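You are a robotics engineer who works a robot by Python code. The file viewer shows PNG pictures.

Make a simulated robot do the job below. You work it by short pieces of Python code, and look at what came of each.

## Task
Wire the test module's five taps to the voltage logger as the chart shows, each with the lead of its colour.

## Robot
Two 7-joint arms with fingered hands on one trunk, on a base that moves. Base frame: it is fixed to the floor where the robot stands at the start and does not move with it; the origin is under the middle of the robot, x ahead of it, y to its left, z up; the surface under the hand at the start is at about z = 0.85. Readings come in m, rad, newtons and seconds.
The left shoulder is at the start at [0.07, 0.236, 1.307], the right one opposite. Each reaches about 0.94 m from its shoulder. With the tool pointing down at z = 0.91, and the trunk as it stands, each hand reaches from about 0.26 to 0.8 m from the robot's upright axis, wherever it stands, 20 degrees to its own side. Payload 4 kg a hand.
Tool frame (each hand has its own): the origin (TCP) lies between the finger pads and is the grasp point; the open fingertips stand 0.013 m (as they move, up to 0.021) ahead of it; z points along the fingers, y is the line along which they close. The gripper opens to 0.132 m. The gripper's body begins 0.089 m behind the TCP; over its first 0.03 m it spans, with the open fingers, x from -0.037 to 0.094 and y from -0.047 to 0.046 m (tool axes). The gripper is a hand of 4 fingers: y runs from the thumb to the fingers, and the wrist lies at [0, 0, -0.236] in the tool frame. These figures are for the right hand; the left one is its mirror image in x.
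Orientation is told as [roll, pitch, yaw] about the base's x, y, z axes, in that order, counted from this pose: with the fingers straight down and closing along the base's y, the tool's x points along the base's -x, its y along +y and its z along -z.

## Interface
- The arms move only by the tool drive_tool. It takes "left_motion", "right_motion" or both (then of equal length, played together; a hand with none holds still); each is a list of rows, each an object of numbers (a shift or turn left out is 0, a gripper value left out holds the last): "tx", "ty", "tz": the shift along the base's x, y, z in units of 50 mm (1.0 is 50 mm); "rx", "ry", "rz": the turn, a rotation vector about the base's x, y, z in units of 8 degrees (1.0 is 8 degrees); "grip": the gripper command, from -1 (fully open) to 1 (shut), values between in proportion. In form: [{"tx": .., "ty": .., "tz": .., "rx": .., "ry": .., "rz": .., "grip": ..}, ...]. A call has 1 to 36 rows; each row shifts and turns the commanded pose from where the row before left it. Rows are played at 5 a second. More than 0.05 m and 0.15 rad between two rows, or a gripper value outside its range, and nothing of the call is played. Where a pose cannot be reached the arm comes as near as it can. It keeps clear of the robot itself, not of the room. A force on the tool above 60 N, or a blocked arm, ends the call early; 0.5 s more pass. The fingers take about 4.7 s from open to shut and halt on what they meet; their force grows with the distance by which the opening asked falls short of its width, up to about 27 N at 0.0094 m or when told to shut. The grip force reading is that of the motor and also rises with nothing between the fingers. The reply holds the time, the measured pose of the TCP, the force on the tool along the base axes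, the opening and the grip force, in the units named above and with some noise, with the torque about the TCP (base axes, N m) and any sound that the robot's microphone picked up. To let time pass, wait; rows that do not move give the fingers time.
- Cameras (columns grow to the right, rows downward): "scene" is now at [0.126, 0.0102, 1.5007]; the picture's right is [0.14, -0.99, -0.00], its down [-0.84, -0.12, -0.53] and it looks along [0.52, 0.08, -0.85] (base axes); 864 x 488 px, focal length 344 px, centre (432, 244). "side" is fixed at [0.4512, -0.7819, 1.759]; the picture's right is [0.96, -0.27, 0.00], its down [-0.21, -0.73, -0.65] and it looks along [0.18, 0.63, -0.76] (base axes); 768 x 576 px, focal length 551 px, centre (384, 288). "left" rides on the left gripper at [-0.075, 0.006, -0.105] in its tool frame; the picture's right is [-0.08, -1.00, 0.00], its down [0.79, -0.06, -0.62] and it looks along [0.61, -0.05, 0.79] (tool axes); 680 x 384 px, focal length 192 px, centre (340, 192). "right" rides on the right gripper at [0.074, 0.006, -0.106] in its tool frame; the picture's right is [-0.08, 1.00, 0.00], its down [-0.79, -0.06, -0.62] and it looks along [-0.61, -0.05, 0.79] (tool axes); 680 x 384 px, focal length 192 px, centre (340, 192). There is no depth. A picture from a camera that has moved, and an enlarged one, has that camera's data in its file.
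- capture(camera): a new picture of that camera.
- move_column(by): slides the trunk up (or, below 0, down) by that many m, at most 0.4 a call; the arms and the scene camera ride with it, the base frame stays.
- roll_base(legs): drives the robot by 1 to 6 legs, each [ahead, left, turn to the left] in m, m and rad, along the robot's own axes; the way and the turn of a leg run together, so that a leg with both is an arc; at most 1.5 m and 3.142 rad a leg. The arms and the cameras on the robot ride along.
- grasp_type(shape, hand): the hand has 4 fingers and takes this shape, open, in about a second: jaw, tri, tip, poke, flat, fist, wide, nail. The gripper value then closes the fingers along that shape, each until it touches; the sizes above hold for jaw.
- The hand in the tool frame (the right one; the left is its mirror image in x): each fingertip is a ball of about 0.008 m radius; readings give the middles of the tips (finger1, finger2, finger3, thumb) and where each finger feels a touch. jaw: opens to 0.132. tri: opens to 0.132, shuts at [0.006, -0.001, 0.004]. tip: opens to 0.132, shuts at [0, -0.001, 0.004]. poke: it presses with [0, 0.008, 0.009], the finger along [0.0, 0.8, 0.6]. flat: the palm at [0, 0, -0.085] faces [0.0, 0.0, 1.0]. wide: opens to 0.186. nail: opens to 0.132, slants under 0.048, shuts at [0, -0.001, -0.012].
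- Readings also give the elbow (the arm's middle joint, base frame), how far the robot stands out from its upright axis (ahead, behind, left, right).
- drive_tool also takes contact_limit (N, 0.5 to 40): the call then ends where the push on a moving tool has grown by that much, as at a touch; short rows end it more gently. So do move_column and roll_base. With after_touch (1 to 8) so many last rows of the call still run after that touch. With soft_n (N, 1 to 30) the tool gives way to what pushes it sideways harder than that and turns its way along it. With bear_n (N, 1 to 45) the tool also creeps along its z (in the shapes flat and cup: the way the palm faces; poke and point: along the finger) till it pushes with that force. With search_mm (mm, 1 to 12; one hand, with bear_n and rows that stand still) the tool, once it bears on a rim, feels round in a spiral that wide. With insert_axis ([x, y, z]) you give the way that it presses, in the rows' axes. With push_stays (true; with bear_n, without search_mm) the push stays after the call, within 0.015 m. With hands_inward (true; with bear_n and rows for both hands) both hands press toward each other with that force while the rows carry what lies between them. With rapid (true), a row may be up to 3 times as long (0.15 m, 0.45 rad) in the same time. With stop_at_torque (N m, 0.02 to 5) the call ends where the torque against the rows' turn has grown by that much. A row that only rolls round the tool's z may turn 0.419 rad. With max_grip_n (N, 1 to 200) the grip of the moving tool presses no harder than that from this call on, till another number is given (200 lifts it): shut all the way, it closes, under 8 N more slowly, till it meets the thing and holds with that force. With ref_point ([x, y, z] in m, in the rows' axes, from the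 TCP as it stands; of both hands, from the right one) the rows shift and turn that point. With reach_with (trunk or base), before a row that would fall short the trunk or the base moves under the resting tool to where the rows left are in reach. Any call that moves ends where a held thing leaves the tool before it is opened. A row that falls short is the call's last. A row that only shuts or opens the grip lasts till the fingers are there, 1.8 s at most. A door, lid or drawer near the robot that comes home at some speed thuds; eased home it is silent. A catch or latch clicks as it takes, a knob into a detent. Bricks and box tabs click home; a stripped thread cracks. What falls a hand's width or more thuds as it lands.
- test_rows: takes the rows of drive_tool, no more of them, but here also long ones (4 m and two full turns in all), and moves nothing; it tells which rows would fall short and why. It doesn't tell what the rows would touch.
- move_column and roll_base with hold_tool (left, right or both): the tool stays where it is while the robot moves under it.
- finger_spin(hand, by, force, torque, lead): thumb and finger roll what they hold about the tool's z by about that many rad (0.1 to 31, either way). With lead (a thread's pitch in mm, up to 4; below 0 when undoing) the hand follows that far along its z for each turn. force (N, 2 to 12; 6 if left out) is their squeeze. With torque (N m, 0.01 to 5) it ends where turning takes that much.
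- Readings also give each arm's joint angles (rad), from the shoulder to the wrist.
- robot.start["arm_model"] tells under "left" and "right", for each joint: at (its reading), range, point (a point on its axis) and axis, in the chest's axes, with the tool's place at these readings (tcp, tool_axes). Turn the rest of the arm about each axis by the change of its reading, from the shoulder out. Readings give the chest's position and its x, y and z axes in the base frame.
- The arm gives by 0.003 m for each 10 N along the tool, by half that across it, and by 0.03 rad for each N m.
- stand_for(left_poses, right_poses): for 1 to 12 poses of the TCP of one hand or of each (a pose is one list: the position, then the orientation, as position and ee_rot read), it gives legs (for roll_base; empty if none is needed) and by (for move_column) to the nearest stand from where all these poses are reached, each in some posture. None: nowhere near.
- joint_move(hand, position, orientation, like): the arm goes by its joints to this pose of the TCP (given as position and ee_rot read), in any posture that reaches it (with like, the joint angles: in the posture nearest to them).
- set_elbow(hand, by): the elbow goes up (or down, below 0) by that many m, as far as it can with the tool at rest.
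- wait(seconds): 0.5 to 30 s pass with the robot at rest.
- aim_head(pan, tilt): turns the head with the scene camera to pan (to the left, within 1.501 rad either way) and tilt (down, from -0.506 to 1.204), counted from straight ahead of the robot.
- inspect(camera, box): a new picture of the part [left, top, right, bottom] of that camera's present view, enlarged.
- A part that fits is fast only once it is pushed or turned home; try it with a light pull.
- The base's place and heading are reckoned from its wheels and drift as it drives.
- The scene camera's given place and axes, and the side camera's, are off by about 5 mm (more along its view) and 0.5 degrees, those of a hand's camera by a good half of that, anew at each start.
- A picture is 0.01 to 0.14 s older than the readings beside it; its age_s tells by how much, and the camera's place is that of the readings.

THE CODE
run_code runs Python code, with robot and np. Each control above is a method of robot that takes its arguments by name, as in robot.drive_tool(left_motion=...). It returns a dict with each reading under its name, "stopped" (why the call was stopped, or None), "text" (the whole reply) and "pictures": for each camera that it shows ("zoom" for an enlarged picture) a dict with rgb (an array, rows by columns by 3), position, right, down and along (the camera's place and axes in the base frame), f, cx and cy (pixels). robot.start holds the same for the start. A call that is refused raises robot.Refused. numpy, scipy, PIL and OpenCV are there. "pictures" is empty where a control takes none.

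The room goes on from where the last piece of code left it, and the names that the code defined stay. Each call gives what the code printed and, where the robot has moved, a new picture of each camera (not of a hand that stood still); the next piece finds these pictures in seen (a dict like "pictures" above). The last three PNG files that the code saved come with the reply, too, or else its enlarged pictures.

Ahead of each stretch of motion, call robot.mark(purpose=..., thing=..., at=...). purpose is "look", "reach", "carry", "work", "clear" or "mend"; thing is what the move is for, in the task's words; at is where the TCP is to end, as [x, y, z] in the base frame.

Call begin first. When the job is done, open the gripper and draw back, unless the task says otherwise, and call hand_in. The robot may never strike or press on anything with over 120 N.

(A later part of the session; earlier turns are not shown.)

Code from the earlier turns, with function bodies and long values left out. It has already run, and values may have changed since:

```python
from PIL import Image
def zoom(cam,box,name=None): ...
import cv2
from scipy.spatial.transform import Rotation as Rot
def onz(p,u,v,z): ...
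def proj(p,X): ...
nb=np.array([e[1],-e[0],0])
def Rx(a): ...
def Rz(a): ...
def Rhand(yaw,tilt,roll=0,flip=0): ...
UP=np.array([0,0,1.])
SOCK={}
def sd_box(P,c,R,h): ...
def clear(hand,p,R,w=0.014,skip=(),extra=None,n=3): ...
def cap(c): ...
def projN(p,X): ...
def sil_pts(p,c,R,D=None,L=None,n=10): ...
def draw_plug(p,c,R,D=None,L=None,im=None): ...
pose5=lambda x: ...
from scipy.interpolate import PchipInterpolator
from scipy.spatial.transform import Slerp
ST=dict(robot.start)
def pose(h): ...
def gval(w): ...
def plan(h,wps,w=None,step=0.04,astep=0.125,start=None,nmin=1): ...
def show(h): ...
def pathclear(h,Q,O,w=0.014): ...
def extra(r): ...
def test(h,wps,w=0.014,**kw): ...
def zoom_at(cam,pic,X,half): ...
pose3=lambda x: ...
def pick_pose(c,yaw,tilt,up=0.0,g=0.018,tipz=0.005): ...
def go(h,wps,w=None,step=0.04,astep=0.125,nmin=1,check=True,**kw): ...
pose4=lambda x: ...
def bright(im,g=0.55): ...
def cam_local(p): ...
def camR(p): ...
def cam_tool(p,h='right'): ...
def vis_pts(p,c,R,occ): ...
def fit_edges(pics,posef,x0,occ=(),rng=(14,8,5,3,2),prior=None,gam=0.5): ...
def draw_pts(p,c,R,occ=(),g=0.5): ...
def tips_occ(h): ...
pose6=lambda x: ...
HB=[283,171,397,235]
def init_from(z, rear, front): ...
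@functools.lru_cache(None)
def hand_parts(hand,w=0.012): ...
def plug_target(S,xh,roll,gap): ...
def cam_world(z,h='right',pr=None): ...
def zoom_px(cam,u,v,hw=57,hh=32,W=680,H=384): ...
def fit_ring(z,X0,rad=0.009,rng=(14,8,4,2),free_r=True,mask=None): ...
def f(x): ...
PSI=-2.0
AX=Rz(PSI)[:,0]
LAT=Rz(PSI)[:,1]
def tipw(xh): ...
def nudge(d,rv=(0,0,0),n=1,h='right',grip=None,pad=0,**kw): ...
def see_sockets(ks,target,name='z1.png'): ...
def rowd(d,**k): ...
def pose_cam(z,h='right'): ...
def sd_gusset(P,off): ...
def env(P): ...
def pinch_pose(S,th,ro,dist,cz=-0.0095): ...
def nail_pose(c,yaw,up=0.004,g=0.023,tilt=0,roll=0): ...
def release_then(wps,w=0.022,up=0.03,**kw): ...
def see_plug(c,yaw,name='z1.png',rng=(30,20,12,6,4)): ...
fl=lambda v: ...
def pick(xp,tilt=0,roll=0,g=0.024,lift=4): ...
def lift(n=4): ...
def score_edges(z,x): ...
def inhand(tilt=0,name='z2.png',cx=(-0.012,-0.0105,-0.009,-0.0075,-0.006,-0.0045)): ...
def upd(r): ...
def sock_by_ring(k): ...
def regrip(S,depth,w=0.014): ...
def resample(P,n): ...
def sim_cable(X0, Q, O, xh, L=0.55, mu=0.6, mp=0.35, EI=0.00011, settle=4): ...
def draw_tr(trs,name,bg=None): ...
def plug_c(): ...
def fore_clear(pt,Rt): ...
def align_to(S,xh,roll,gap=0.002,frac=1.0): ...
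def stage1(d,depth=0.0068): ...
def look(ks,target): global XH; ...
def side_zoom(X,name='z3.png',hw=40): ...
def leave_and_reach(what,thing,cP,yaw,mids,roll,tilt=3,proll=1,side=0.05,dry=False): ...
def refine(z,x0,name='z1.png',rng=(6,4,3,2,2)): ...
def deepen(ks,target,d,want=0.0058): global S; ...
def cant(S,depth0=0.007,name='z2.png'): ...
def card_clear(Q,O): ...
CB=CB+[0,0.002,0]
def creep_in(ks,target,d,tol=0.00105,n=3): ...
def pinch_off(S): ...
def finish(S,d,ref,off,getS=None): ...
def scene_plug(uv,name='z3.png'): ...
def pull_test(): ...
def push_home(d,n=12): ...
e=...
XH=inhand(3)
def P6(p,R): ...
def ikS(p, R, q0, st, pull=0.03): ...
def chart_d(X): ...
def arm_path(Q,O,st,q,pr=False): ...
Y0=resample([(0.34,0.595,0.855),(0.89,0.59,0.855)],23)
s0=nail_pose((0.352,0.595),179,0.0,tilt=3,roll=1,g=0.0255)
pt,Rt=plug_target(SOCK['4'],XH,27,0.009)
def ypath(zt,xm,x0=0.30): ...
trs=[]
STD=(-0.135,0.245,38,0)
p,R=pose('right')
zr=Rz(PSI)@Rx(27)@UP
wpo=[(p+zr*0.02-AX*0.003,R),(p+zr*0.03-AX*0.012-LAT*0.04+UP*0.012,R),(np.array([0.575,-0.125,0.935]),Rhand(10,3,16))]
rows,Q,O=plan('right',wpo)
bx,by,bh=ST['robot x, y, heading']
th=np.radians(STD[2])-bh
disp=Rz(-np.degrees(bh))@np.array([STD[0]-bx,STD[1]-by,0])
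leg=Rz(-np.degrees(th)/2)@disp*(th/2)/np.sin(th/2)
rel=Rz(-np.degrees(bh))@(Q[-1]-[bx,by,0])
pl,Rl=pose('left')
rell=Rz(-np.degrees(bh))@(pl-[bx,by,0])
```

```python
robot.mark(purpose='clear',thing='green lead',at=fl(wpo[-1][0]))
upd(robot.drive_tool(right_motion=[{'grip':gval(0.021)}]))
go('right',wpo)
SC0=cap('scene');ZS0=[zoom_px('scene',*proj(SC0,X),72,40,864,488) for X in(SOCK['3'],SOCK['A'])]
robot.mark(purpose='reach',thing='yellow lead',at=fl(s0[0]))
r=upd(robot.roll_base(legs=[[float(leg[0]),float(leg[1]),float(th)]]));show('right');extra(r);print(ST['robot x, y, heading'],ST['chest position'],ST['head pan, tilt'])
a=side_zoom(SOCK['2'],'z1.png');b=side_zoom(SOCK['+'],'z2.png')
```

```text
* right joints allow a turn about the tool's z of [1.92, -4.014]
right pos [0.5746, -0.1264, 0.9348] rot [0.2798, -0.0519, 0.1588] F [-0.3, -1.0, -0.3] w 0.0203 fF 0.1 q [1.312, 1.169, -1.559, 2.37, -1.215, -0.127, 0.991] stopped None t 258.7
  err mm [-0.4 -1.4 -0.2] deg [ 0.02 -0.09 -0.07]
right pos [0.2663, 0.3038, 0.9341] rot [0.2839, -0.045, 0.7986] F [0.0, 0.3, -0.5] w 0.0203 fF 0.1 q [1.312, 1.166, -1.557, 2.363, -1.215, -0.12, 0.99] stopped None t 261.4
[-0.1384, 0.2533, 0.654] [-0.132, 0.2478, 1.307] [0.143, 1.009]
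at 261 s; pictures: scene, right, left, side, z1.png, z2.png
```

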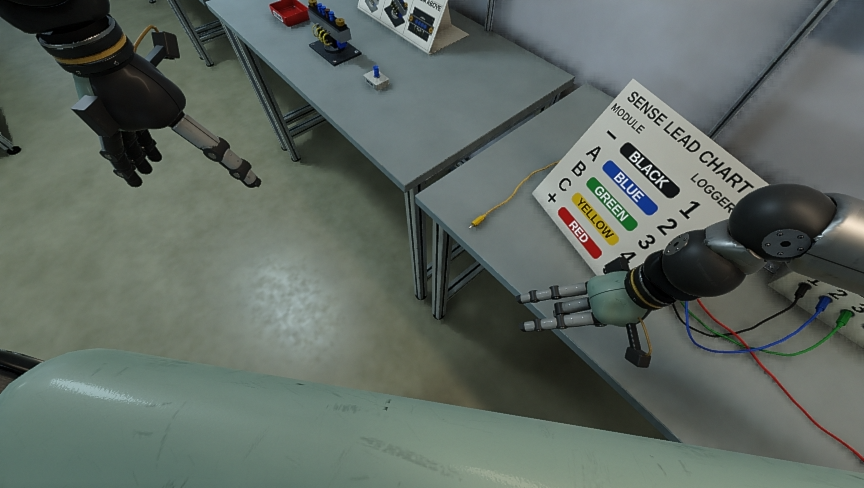

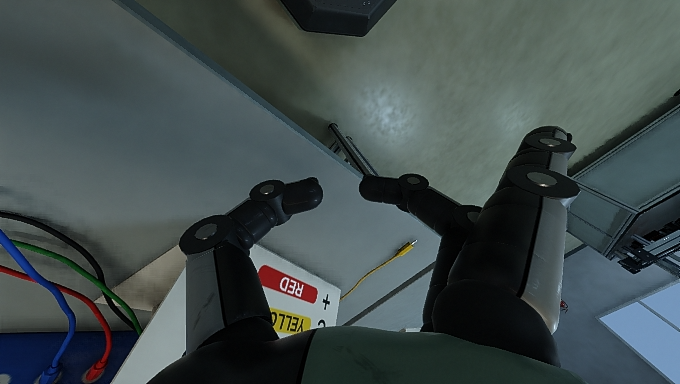

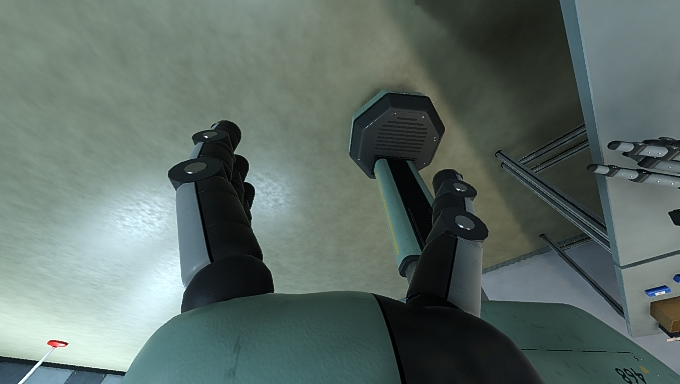

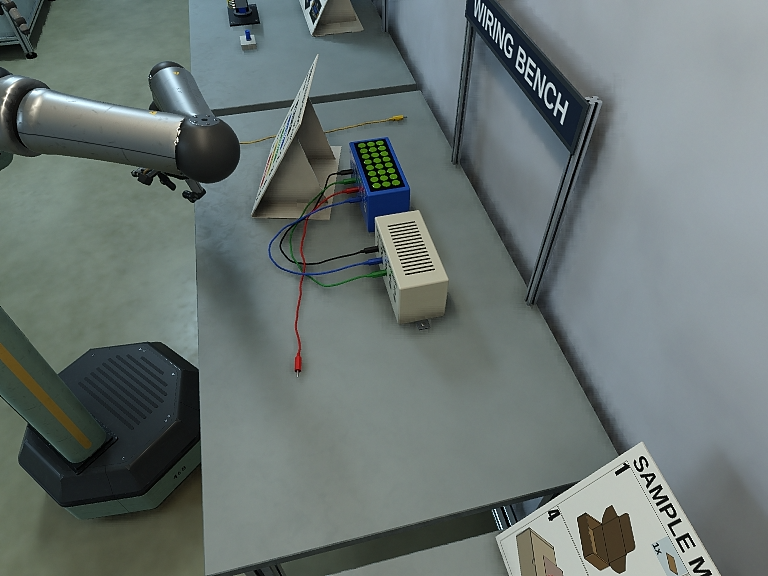

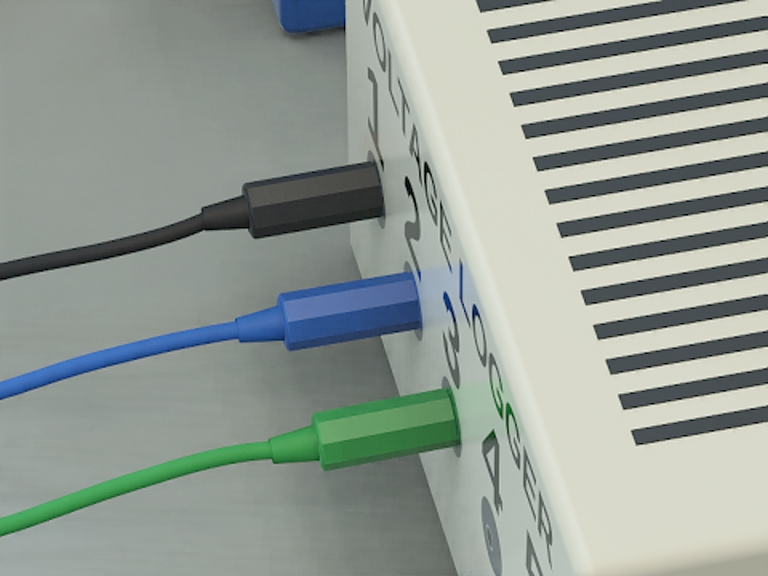

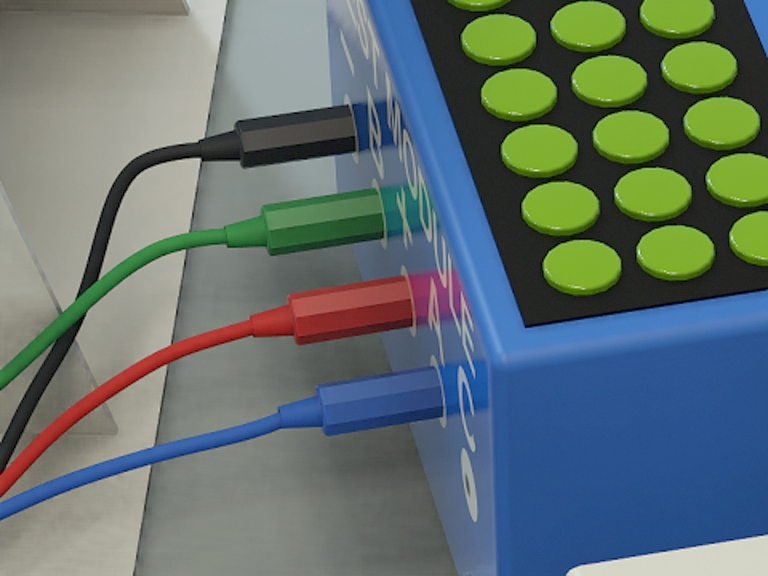

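```python
SC1=cap('scene')
zy=scene_plug((482,218),'z1.png')
zl=zoom('scene',[760,270,864,329]);im=zl['rgb'].copy()
for k in '123':
    for s in(0,0.04):
        u,v=proj(zl,SOCK[k]-AX*s);cv2.drawMarker(im,(int(u),int(v)),(255,0,255),0,12,1);print(k,s,round(u),round(v))
Image.fromarray(im).save('z2.png')
im=ZS0[0]['rgb'].copy()
for k in '12345':
    for s in(0,0.04):
        u,v=proj(ZS0[0],SOCK[k]-AX*s);cv2.drawMarker(im,(int(u),int(v)),(255,0,255),0,12,1);print(k,s,round(u),round(v))
Image.fromarray(im).save('z3.png')
print(onz(SC1,532,193,0.851),onz(SC0,206,312,0.851),onz(SC1,632,79,1.114),onz(SC0,188,169,1.114))
```

```text
1 0 343 89
1 0.04 280 196
2 0 516 194
2 0.04 456 306
3 0 697 305
3 0.04 639 422
1 0 209 209
1 0.04 193 319
2 0 319 228
2 0.04 307 339
3 0 430 247
3 0.04 421 359
4 0 542 266
4 0.04 537 379
5 0 656 285
5 0.04 654 400
[0.5179 0.5562 0.851 ] [0.5162 0.5632 0.851 ] [0.6525 0.5032 1.114 ] [0.657  0.5115 1.114 ]
at 261 s; pictures: z1.png, z2.png, z3.png
```

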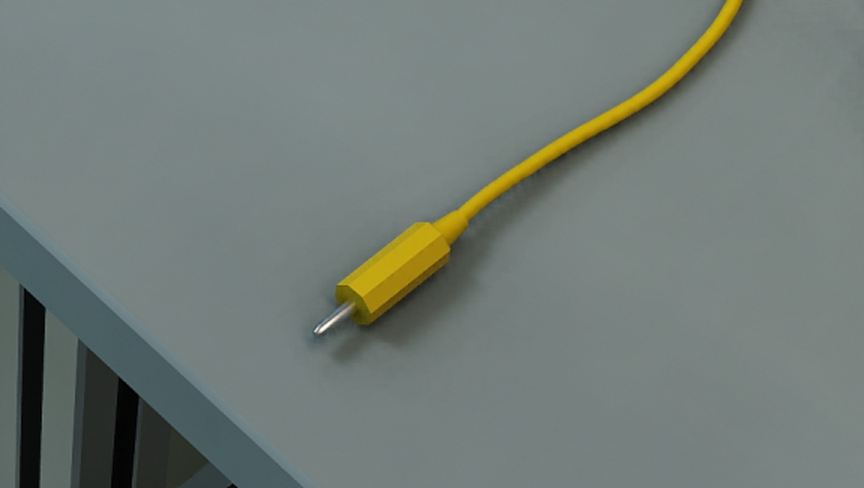

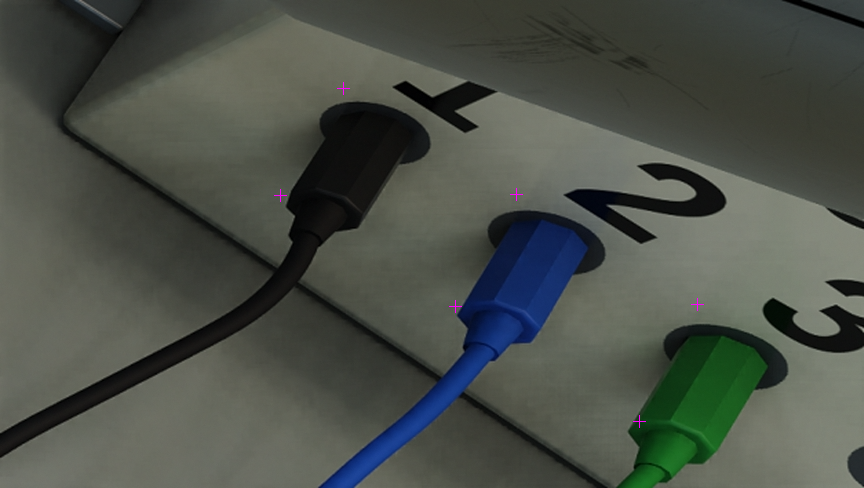

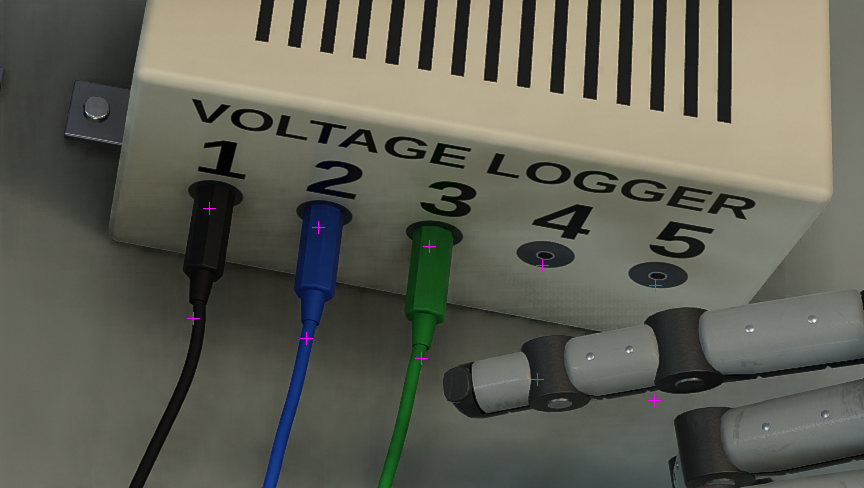

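```python
for k,uv,uv0 in zip('123',[(376,133),(547,242),(726,357)],[(215,195),(324,215),(434,235)]):
    print(k,((onz(zl,*uv,0.9009)-SOCK[k])*1e3).round(1),((onz(ZS0[0],*uv0,0.9009)-SOCK[k])*1e3).round(1))
A=onz(zy,315,332,0.8565);B=onz(zy,463,215,0.8565)
cP=(B+(A-B)*25/54)[:2];yawP=np.degrees(np.arctan2(*(A-B)[[1,0]]))%360;print(cP,yawP,np.linalg.norm(A-B))
STD=(ST['robot x, y, heading'][0],ST['robot x, y, heading'][1]-0.007,np.degrees(ST['robot x, y, heading'][2]),0);print(ST['chest axes'],ST['chest position'])
pa,Ra=nail_pose(cP,yawP,up=0.035,tilt=3,roll=1)
wp=[(np.array([0.31,0.46,0.925]),Rhand(115,8,0)),(pa,Ra)]
test('right',wp,0.02)
s0=nail_pose(cP,yawP,0.0,tilt=3,roll=1,g=0.0255)
test('right',wp+[s0],0.02)
# long rows, only for the test
def test_long(wps,n=2):
    p,R=pose('right');rows=[]
    for p2,R2 in wps:
        rows+= [dict(zip(['tx','ty','tz','rx','ry','rz'],map(float,np.r_[(p2-p)/0.05/n,np.degrees(Rot.from_matrix(R2@R.T).as_rotvec())/8/n])))]*n;p,R=p2,R2
    print(len(rows),robot.test_rows(right_motion=rows)['text'][:900])
def ypath(zt=1.37,xm=0.35,x0=0.30):
    return [(s0[0]+[0,0,0.032],s0[1]),(np.array([0.335,0.61,1.08]),Rhand(148,22,-12)),(np.array([x0,0.61,zt]),Rhand(110,68,0)),(np.array([xm-0.02,0.44,zt-0.08]),Rhand(102,52,0)),(np.array([xm,0.23,1.12]),Rhand(80,22,-4)),(np.array([xm+0.035,0.01,1.01]),Rhand(46,12,8)),(np.array([0.47,-0.13,0.96]),Rhand(12,5,22)),(pt+[-0.035,-0.02,0.012],Rt)]
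test_long(wp+[s0]+ypath())
```

```text
1 [-7.1 -8.8  0. ] [ 5.3 -1.5  0. ]
2 [-8.2 -8.2  0. ] [ 4.8 -1.4  0. ]
3 [-9.5 -7.7  0. ] [ 4.4 -1.1  0. ]
[0.3568 0.591 ] 178.0135911698857 0.05468680894259764
[[0.7925, 0.6099, -0.0037], [-0.6099, 0.7925, 0.0017], [0.004, 0.0009, 1.0]] [-0.132, 0.2478, 1.307]
21 ((25.3, 'spare', 'table'), 21) every row is in reach
right fingertips at the last pose, as now bent (base frame): [[0.382, 0.486, 0.893], [0.362, 0.571, 0.892], [0.336, 0.488, 0.896], [0.363, 0.61, 0.893]]
22 ((-9.7, 'spare', 'table'), 22) every row is in reach
right fingertips at the last pose, as now bent (base frame): [[0.384, 0.486, 0.858], [0.364, 0.571, 0.857], [0.339, 0.488, 0.862], [0.366, 0.61, 0.858]]
22 right hand would fall short: row 16, 17 (row 16: joint 4, 5 at its end (1 is at the shoulder); short by 0.043 m and 0.105 rad; another posture of the arm reaches the last pose; with reach_with the robot looks for a place from which the rows are in reach)
right fingertips at the last pose, as now bent (base frame): [[0.559, 0.011, 0.96], [0.581, -0.065, 0.923], [0.605, 0.008, 0.964], [0.58, -0.101, 0.907]]
at 261 s; pictures: scene, side
```

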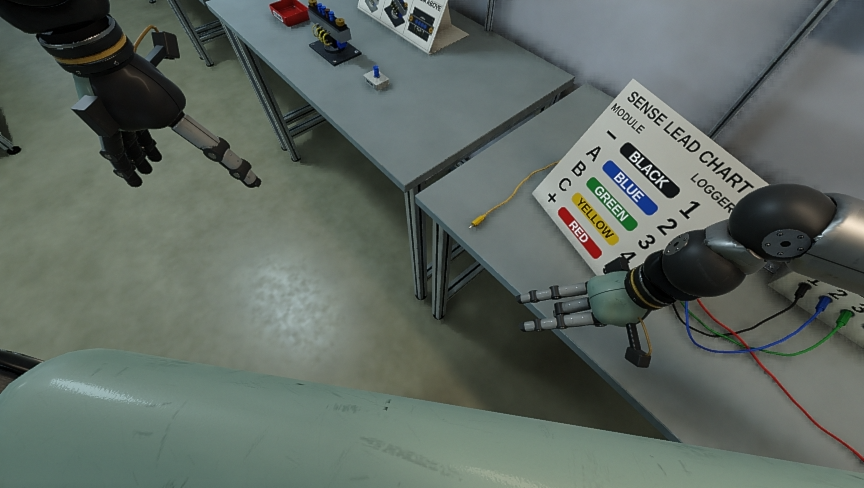

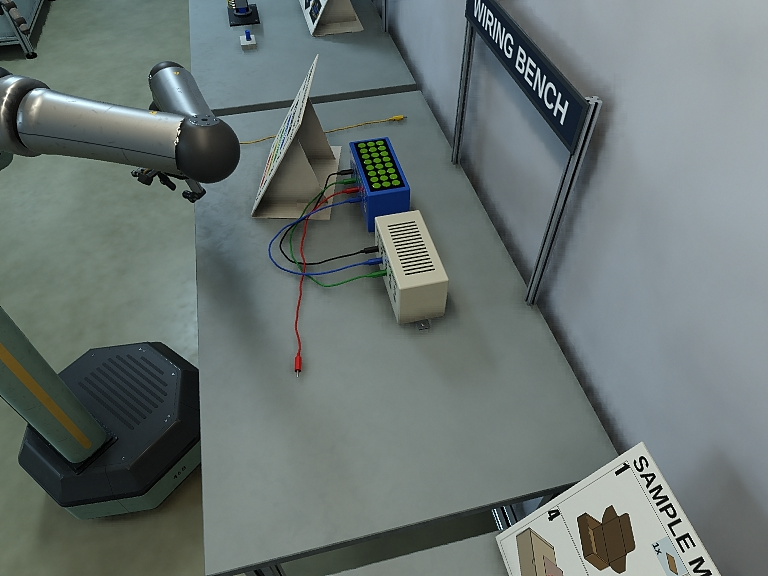

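```python
q0=np.array([1.4,1.6,-1.0,2.35,-1.1,0.3,0.3])
for P_ in[(0.33,0.44,1.29),(0.345,0.33,1.2),(0.35,0.23,1.12),(0.36,0.12,1.05),(0.385,0.01,1.01)]:
    res=[]
    for y_ in(60,75,90,105,120):
        for t_ in(15,30,45,60,75):
            q,er,m,j,dc,de,el=ikS(P_,Rhand(y_,t_,0),q0,STD);res.append((round(float(m-er),2),y_,t_,j))
    print(P_,sorted(res)[::-1][:9])
```

```text
(0.33, 0.44, 1.29) [(0.47, 120, 60, 5), (0.44, 120, 75, 4), (0.34, 120, 45, 5), (0.34, 105, 45, 5), (0.33, 120, 30, 5), (0.33, 120, 15, 5), (0.33, 105, 30, 5), (0.33, 105, 15, 5), (0.32, 90, 30, 5)]
(0.345, 0.33, 1.2) [(0.41, 120, 75, 4), (0.38, 120, 60, 4), (0.31, 120, 45, 5), (0.3, 120, 30, 5), (0.28, 120, 15, 5), (0.28, 105, 15, 5), (0.27, 90, 15, 4), (0.26, 105, 30, 4), (0.23, 75, 15, 4)]
(0.35, 0.23, 1.12) [(0.5, 120, 75, 4), (0.42, 120, 60, 4), (0.34, 120, 45, 4), (0.33, 105, 75, 4), (0.26, 120, 30, 4), (0.26, 105, 60, 4), (0.2, 105, 45, 4), (0.18, 120, 15, 4), (0.16, 90, 75, 4)]
(0.36, 0.12, 1.05) [(0.68, 120, 75, 6), (0.61, 120, 60, 5), (0.57, 105, 75, 2), (0.47, 105, 60, 4), (0.41, 120, 45, 5), (0.36, 105, 45, 4), (0.35, 90, 75, 2), (0.34, 120, 30, 4), (0.33, 90, 60, 4)]
(0.385, 0.01, 1.01) [(0.65, 120, 60, 6), (0.57, 105, 60, 2), (0.56, 105, 75, 6), (0.5, 105, 45, 2), (0.44, 105, 30, 5), (0.43, 90, 75, 3), (0.42, 120, 45, 5), (0.4, 90, 60, 2), (0.39, 90, 30, 2)]
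at 261 s; pictures: none, as the robot has not moved
```

```python
def ypath(zt=1.37,xm=0.35,x0=0.295):
    return [(s0[0]+[0,0,0.032],s0[1]),(np.array([0.335,0.61,1.08]),Rhand(152,22,-12)),(np.array([x0,0.61,zt]),Rhand(120,64,0)),(np.array([xm-0.03,0.44,zt-0.08]),Rhand(120,60,0)),(np.array([xm-0.01,0.23,1.12]),Rhand(116,54,0)),(np.array([xm+0.02,0.01,1.01]),Rhand(88,32,0)),(np.array([0.45,-0.14,0.97]),Rhand(42,13,12)),(pt+[-0.04,-0.025,0.014],Rt)]
test_long(wp+[s0]+ypath(),3)
rows,Q,O=plan('right',ypath(),start=s0,step=0.04);print(len(rows),pathclear('right',Q[3:],O[3:]))
tr=sim_cable(Y0,Q,O,XH,mp=0.25,EI=1.5e-4);print([round(chart_d(X)*1e3) for X in tr]);draw_tr([tr],'z3.png')
robot.mark(purpose='reach',thing='yellow lead',at=fl(s0[0]))
r=go('right',wp);xp=see_plug(cP,yawP)
```

```text
33 every row is in reach
right fingertips at the last pose, as now bent (base frame): [[0.554, 0.006, 0.962], [0.576, -0.07, 0.925], [0.6, 0.003, 0.966], [0.575, -0.105, 0.909]]
50 ((43.6, 'spare', 'plug2'), 47)
free plug [0.372 0.32  0.852] yaw 94
[31, 29, 29, 32, 35, 38, 41, 42, 41, 42, 41, 39, 36, 36, 75, 118, 134, 134, 134, 134, 134, 134, 134, 134, 127, 123, 114, 108, 104, 97, 80, 66, 56, 51, 50, 49, 48, 46, 45, 44, 42, 43, 43, 43, 43, 43, 43, 43, 43, 43, 43, 43, 43, 43, 43]
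  * right joints allow a turn about the tool's z of [4.538, -1.92]
right pos [0.3609, 0.5905, 0.8809] rot [0.0184, -0.0572, 3.1075] F [-0.2, 0.3, -0.9] w 0.0203 fF 0.2 q [1.583, 0.044, -2.051, 1.038, -1.161, 0.304, -1.41] stopped None t 266.5
  err mm [-3.2  1.2 -0.2] deg [-0.04  0.28  0.09]
plug [  0.3497   0.5895 178.5472] 1.0 free z [  0.3512   0.5894   0.8571 178.4817] 0.46
at 267 s; pictures: scene, right, left, side, z3.png, z1.png
```

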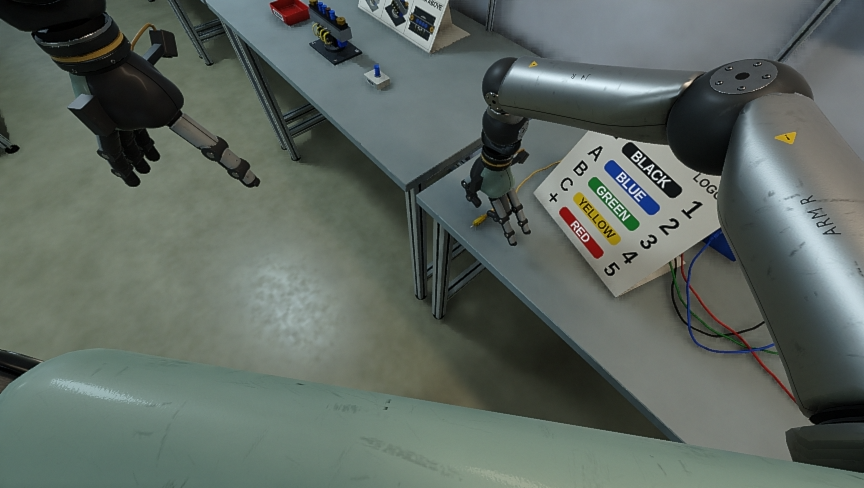

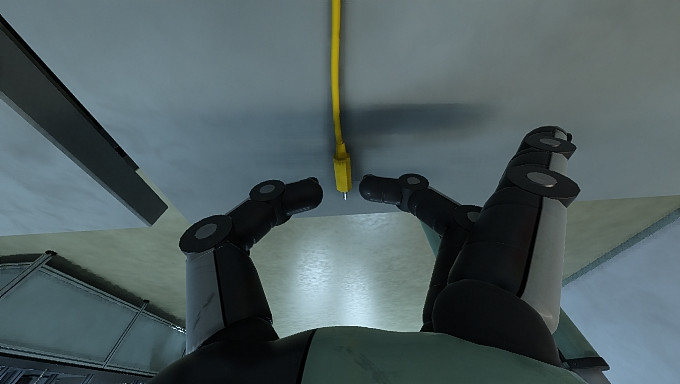

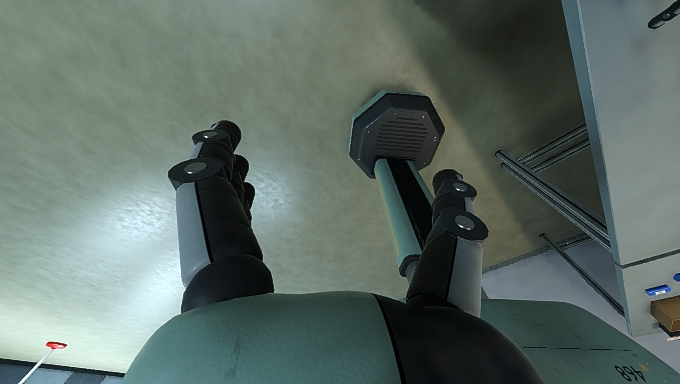

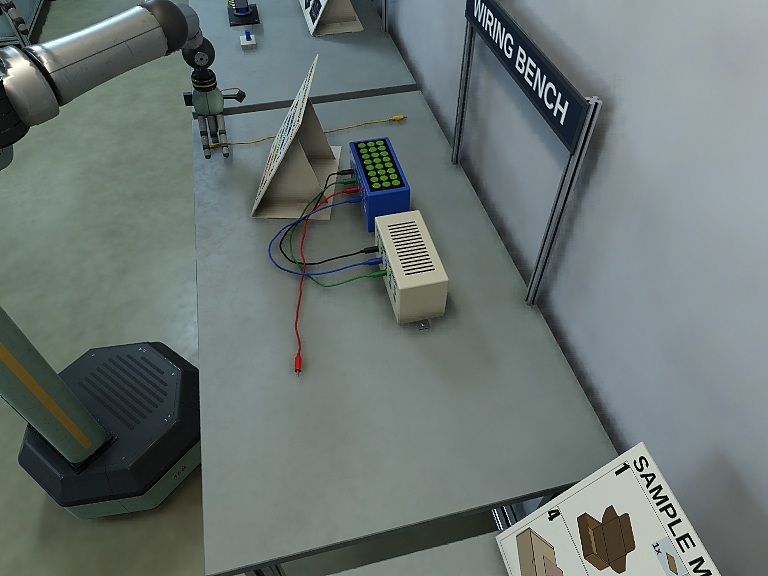

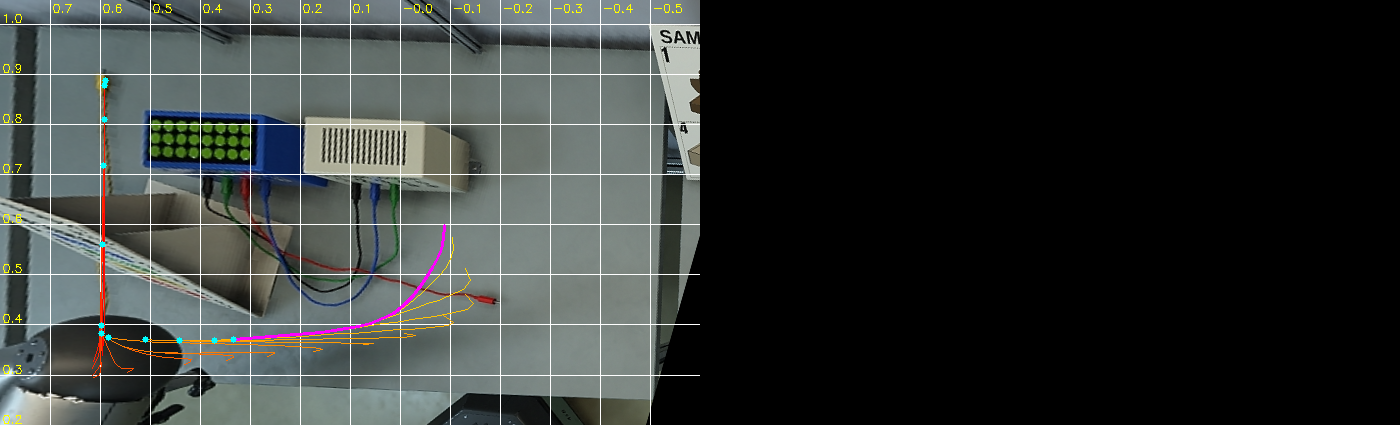

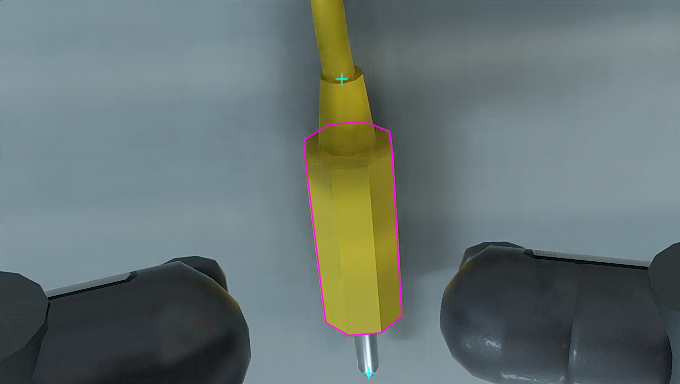

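```python
xp=np.array([0.3509,0.5895,178.5])
r=pick(xp,tilt=3,roll=1,g=0.0255)
T=r.get('right_touch')
if 0.006<r['right_gripper_width']<0.013 and T and T[1] and T[3]:
    robot.mark(purpose='carry',thing='yellow lead',at=fl(pt))
    lift();XH=inhand(3)
```

```text
* right joints allow a turn about the tool's z of [4.712, -1.92]
right pos [0.3608, 0.5885, 0.8488] rot [0.0144, -0.0543, 3.1162] F [0.0, 0.3, 0.3] w 0.0203 fF 0.0 q [1.529, 0.03, -2.077, 0.998, -1.117, 0.283, -1.429] stopped None t 267.8
  err mm [ 0.1  0.7 -0.3] deg [0.18 0.11 0.09]
right pos [0.3615, 0.5884, 0.8465] rot [0.0123, -0.0524, 3.1165] F [0.8, 0.4, 4.0] w 0.0213 fF 0.1 q [1.527, 0.031, -2.077, 0.998, -1.114, 0.278, -1.429] stopped None t 269.0
[None, [0.005, 0.0131, -0.0028], None, [0.0023, -0.0183, -0.0032]]
right pos [0.3602, 0.5856, 0.8478] rot [0.0266, -0.052, 3.1163] F [0.9, -2.7, 5.0] w 0.0082 fF 5.2 q [1.527, 0.019, -2.084, 0.984, -1.127, 0.29, -1.433] stopped None t 270.7
[[0.023, 0.0967, -0.0007], [-0.0001, 0.0045, -0.0103], [-0.0233, 0.0951, 0.001], [0.0005, -0.0068, -0.0121]] [[0.0227, 0.0967, -0.0086], [0.0004, 0.0107, -0.0107], [-0.0233, 0.0949, -0.0061], [-0.0002, -0.0152, -0.0131]]
right pos [0.3618, 0.5878, 0.878] rot [0.0176, -0.0544, 3.1169] F [-0.9, 0.5, -0.2] w 0.0081 fF 4.5 q [1.583, 0.052, -2.049, 1.052, -1.161, 0.291, -1.414] stopped None t 272.0
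[None, [0.0001, 0.0054, -0.0108], None, [0.0004, -0.0075, -0.0121]] [[0.023, 0.0878, -0.0004], [0.0004, 0.0107, -0.0107], [-0.0228, 0.0922, -0.003], [-0.0002, -0.0152, -0.0131]]
[np.float64(1.419), np.float64(1.418), np.float64(1.417), np.float64(1.226), np.float64(0.765), np.float64(0.709)]
inhand c mm [-9.8 -1.3 -9.4] yaw,pitch,roll [-0.6  4.1 -0.3] res 0.14 103 tip [-38.7  -1.6  -7.4]
at 272 s; pictures: scene, right, side, z2.png
```

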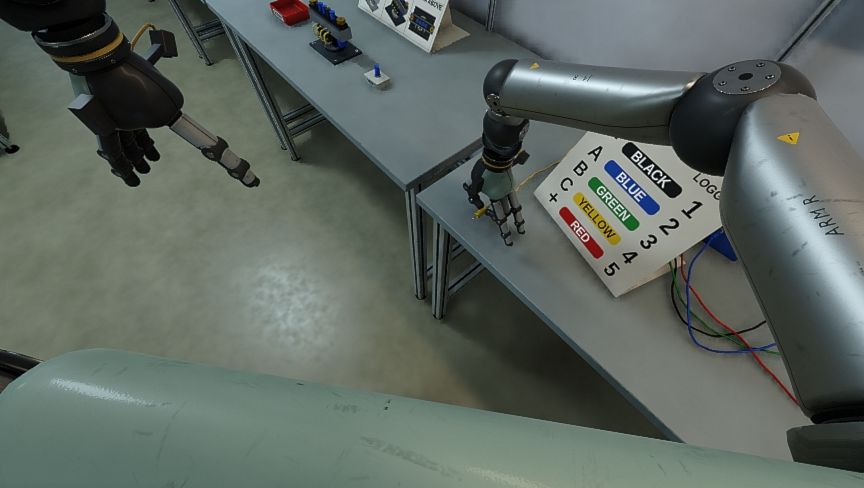

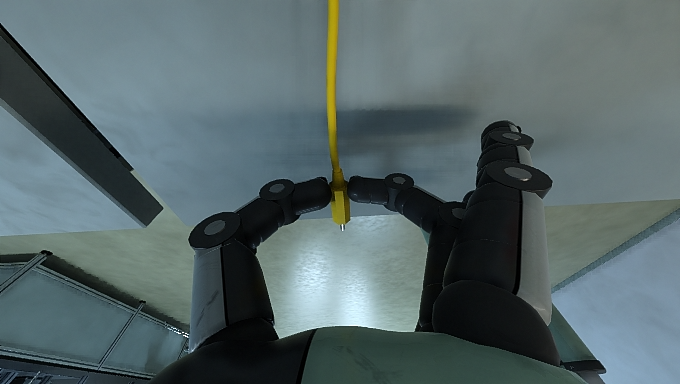

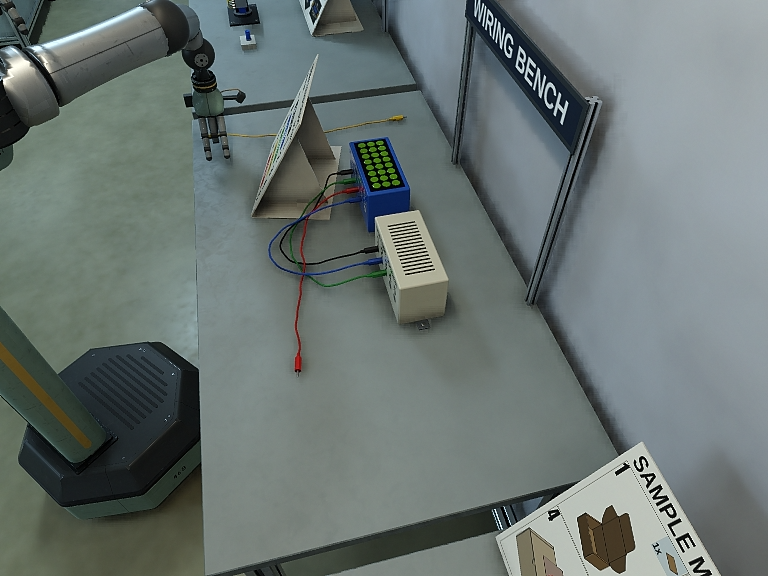

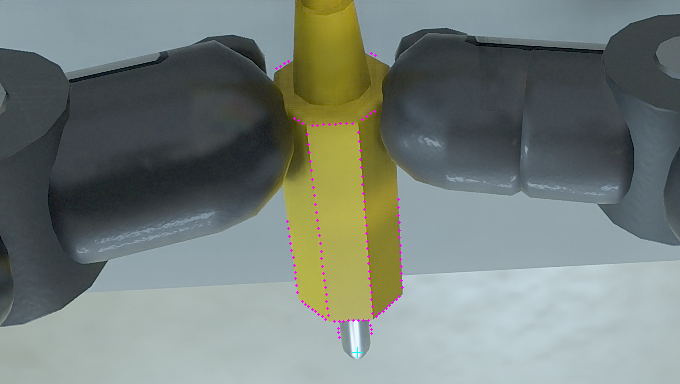

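```python
wp=[(np.array([0.335,0.612,1.08]),Rhand(152,22,-12)),(np.array([0.295,0.615,1.362]),Rhand(120,64,0))]
rows,Q,O=plan('right',wp,step=0.03)
# ease longer into the top, where the trailing plug runs fastest
n=len(Q)-1;N=22;v=np.minimum(np.minimum((np.arange(N)+1)/2.5,(N-np.arange(N))/10.),1);s=np.clip(np.r_[0,np.cumsum(v)]/v.sum(),0,1)
c=np.r_[0,np.cumsum(np.linalg.norm(np.diff(Q,axis=0),axis=1))];c/=c[-1]
Q2=PchipInterpolator(c,Q)(s);O2=Slerp(c,Rot.from_matrix(O))(s)
rows=[dict(zip(['tx','ty','tz','rx','ry','rz'],map(float,np.r_[a/0.05,np.degrees(b)/8]))) for a,b in zip(np.diff(Q2,axis=0),(O2[1:]*O2[:-1].inv()).as_rotvec())]
t=robot.test_rows(right_motion=rows)['text'];print(t,pathclear('right',Q,O))
if 'every row is in reach' in t:
    r=upd(robot.drive_tool(right_motion=rows));show('right');extra(r)
    z=cam_tool(zoom('right',HB));Image.fromarray(z['rgb']).save('z2.png')
    z=zoom('side',[170,80,310,185]);Image.fromarray(z['rgb']).save('z1.png');zs=z
```

```text
every row is in reach
right fingertips at the last pose, as now bent (base frame): [[0.224, 0.561, 1.342], [0.29, 0.6, 1.367], [0.211, 0.575, 1.384], [0.313, 0.611, 1.367]] ((22.1, 'spare', 'table'), 0)
right pos [0.2935, 0.6138, 1.364] rot [0.0038, -1.112, 2.0897] F [1.1, -0.6, -0.1] w 0.0081 fF 5.3 q [1.662, 0.681, -1.042, 1.696, -1.019, 0.457, -0.072] stopped None t 276.7
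  * right_touch [None, [0.0003, 0.0053, -0.011], None, [-0.0001, -0.0071, -0.0115]]
  * right joints allow a turn about the tool's z of [3.142, -3.142]
at 277 s; pictures: scene, right, side, z2.png, z1.png
```

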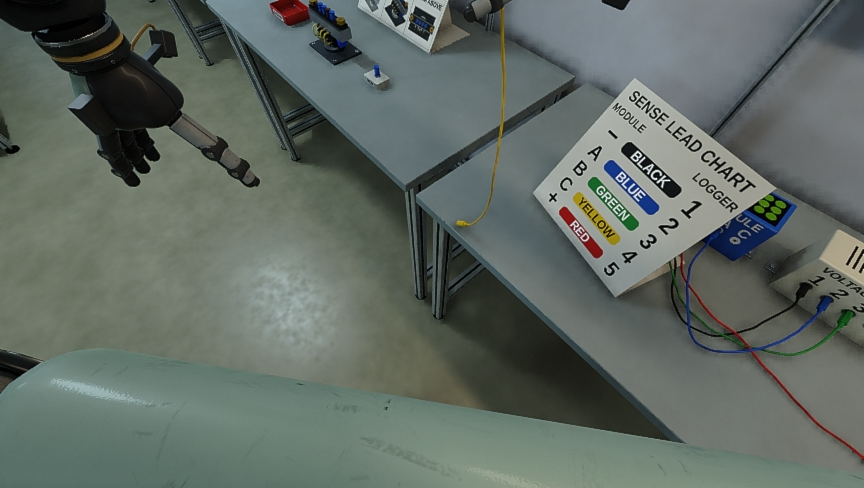

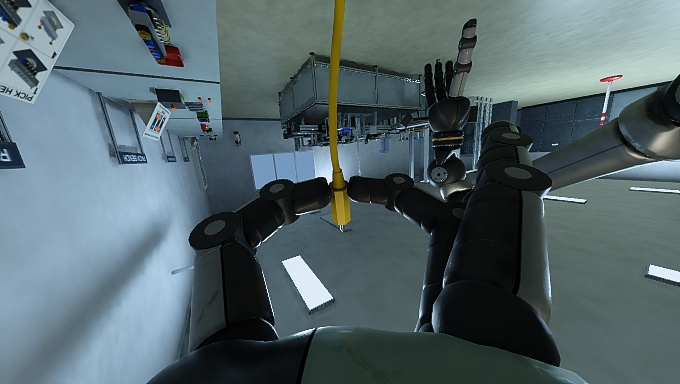

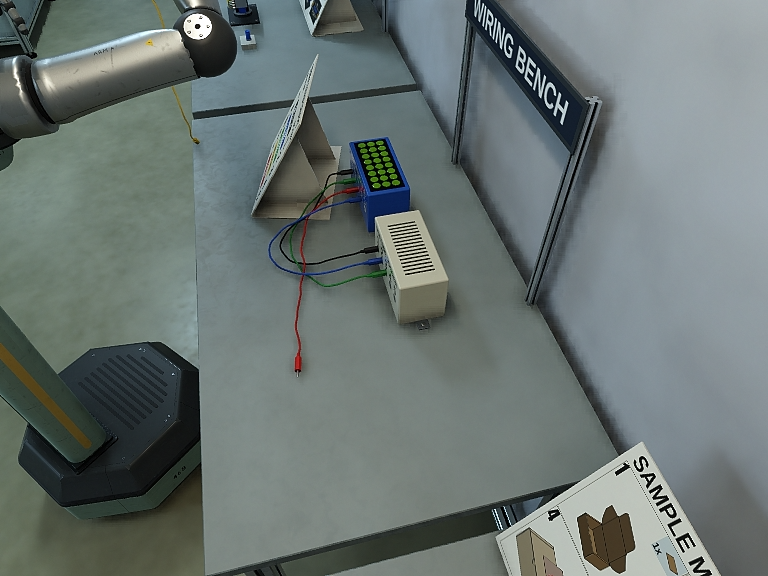

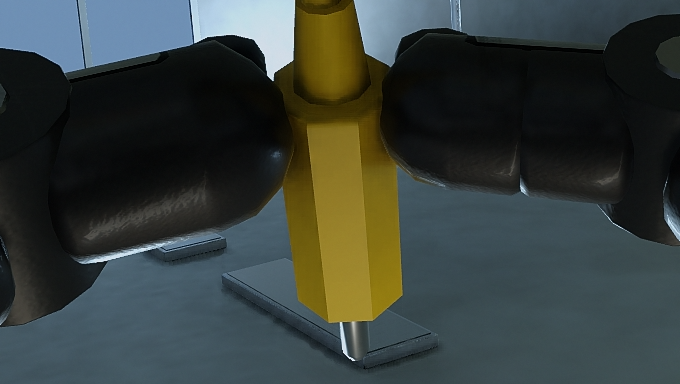

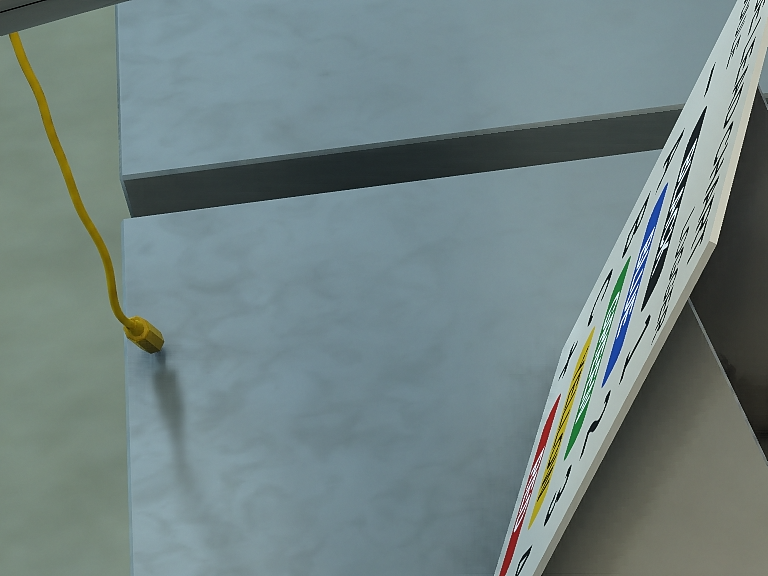

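```python
print(onz(zs,160,352,0.851),onz(cap('scene'),455,222,0.851),onz(cap('scene'),470,252,0.849),onz(cap('scene'),660,423,0.849),onz(cap('scene'),615,297,0.851))
pc=plug_c();print(pc)
Y1=resample([pc+[0,0,0.005],(0.303,0.598,1.30),(0.312,0.585,0.93),(0.316,0.595,0.88),(0.325,0.625,0.852)],23);Ly=np.linalg.norm(np.diff(Y1,axis=0),axis=1).sum();print(Ly)
DR=np.array([-0.009,-0.006,0])
pt,Rt=plug_target(SOCK['4']+DR,XH,27,0.009)
wp=[(np.array([0.35,0.49,1.362]),Rhand(120,64,0)),(np.array([0.35,0.2,1.345]),Rhand(112,62,0)),(np.array([0.36,0.0,1.22]),Rhand(90,46,0)),(np.array([0.41,-0.13,1.06]),Rhand(55,24,8)),(np.array([0.50,-0.14,0.955]),Rhand(18,8,21)),(pt+[-0.025,-0.014,0.008],Rt)]
test_long(wp,4)
rows,Q,O=plan('right',wp,step=0.04);print(len(rows),pathclear('right',Q,O))
tr=sim_cable(Y1,Q,O,XH,L=Ly,mp=0.25,EI=1.5e-4);print([round(chart_d(X)*1e3) for X in tr]);draw_tr([tr],'z3.png')
```

```text
[0.3118 0.6231 0.851 ] [0.3167 0.6284 0.851 ] [0.2828 0.5503 0.849 ] [0.2643 0.1012 0.849 ] [0.414  0.2727 0.851 ]
[0.2943 0.6153 1.3856]
0.5547786443362287
24 every row is in reach
right fingertips at the last pose, as now bent (base frame): [[0.563, 0.002, 0.937], [0.583, -0.072, 0.913], [0.608, 0.002, 0.944], [0.582, -0.096, 0.903]]
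33 ((34.8, 'spare', 'plug2'), 33)
free plug [0.355 0.278 0.852] yaw 93
[198, 198, 198, 188, 180, 173, 149, 131, 124, 113, 99, 86, 76, 70, 66, 64, 63, 63, 63, 62, 62, 62, 62, 62, 62, 62, 62, 62, 62, 62, 62, 62, 62, 62, 62, 62, 62, 62]
at 277 s; pictures: scene, side, z3.png
```

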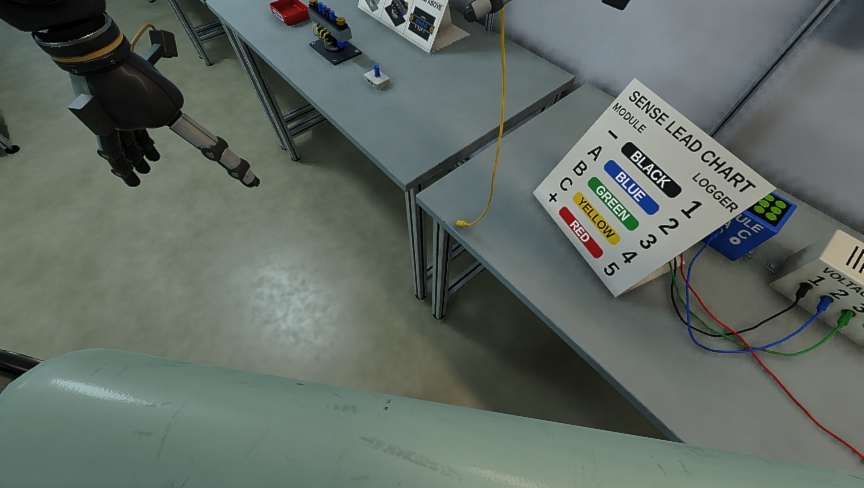

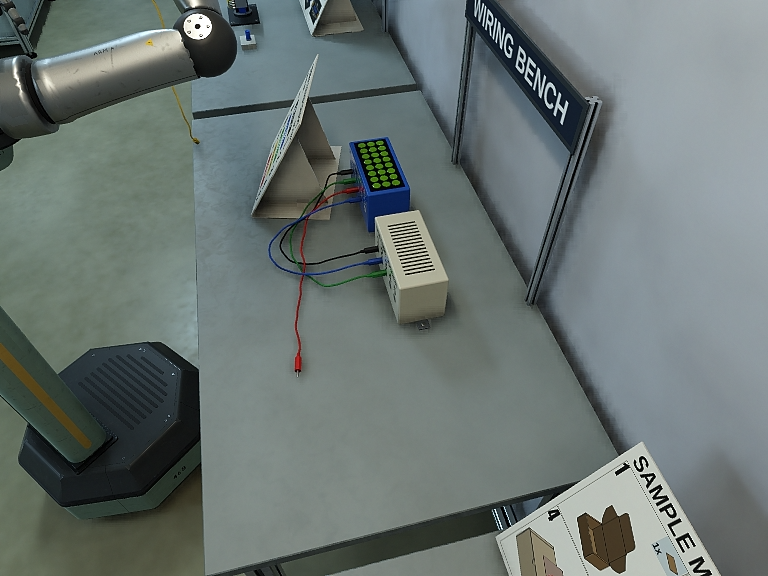

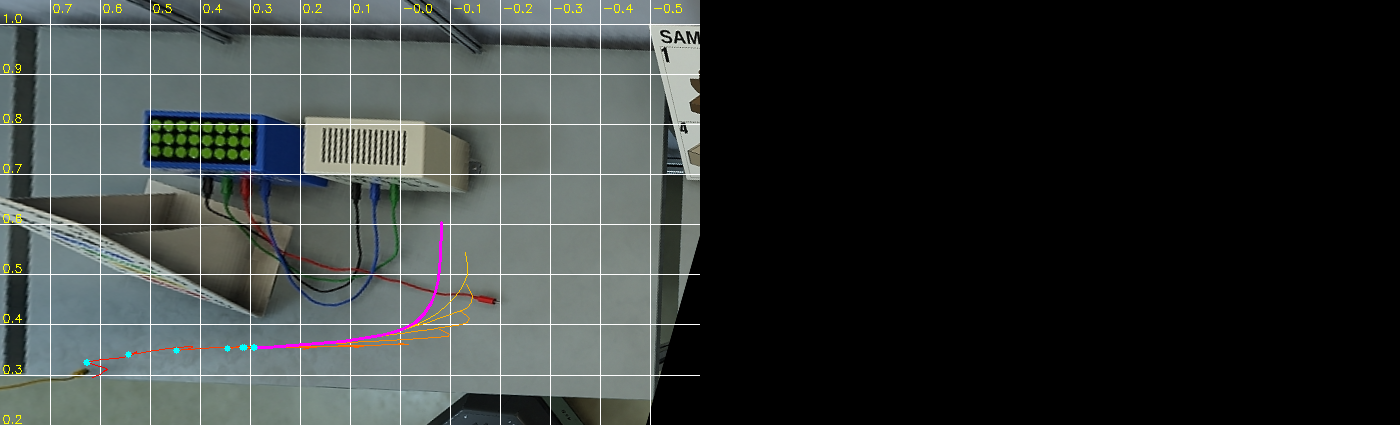

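```python
wp=[(np.array([0.345,0.49,1.362]),Rhand(120,64,0)),(np.array([0.345,0.14,1.355]),Rhand(108,62,0)),(np.array([0.355,-0.05,1.24]),Rhand(84,46,0)),(np.array([0.41,-0.15,1.07]),Rhand(50,24,9)),(np.array([0.50,-0.14,0.96]),Rhand(17,8,21)),(pt+[-0.022,-0.012,0.008],Rt)]
rows,Q,O=plan('right',wp,step=0.04);print(len(rows),pathclear('right',Q,O))
tr=sim_cable(Y1,Q,O,XH,L=Ly,mp=0.25,EI=1.5e-4);print(min(round(chart_d(X)*1e3) for X in tr))
SOCK_old={k:v.copy() for k,v in SOCK.items()}
for k in SOCK: SOCK[k]=SOCK[k]+DR
CB=CB+np.array([-0.005,-0.005,0])
r=go('right',wp,step=0.04)
S,d=look('45','4')
```

```text
34 ((33.2, 'spare', 'plug2'), 34)
free plug [0.35  0.22  0.852] yaw 90
67
  * right_touch [None, [0.0002, 0.005, -0.0113], None, [-0.0002, -0.0074, -0.0114]]
  * right joints allow a turn about the tool's z of [2.618, -3.316]
right pos [0.5874, -0.074, 0.8967] rot [0.4655, -0.0628, -0.0587] F [1.3, 0.2, 0.6] w 0.0081 fF 5.5 q [1.169, 1.606, -1.676, 1.11, -0.892, 0.656, 0.354] stopped None t 284.9
  err mm [ 1.7  1.  -3.7] deg [-0.33  0.36 -0.08]
inhand c mm [-10.   -1.3  -9.1] yaw,pitch,roll [-0.1  4.6 -0.2] res 0.24 125 tip [-38.9  -1.3  -6.8]
   4 by ring size [ 4.4 -3.7 -0.9] on plane [-0.2 -4.8  1.7] 0.23
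   5 by ring size [ 3.8 -3.8 -0.7] on plane [-0.1 -3.8  1.6] 0.24
shift [ 4.1 -3.8 -0.8] res 0.48 | socket-tip: gap 32.9 left 7.52 up -4.51 | plug yaw 0.6 pitch-up -0.6
at 285 s; pictures: scene, right, side, z2.png, z1.png
```

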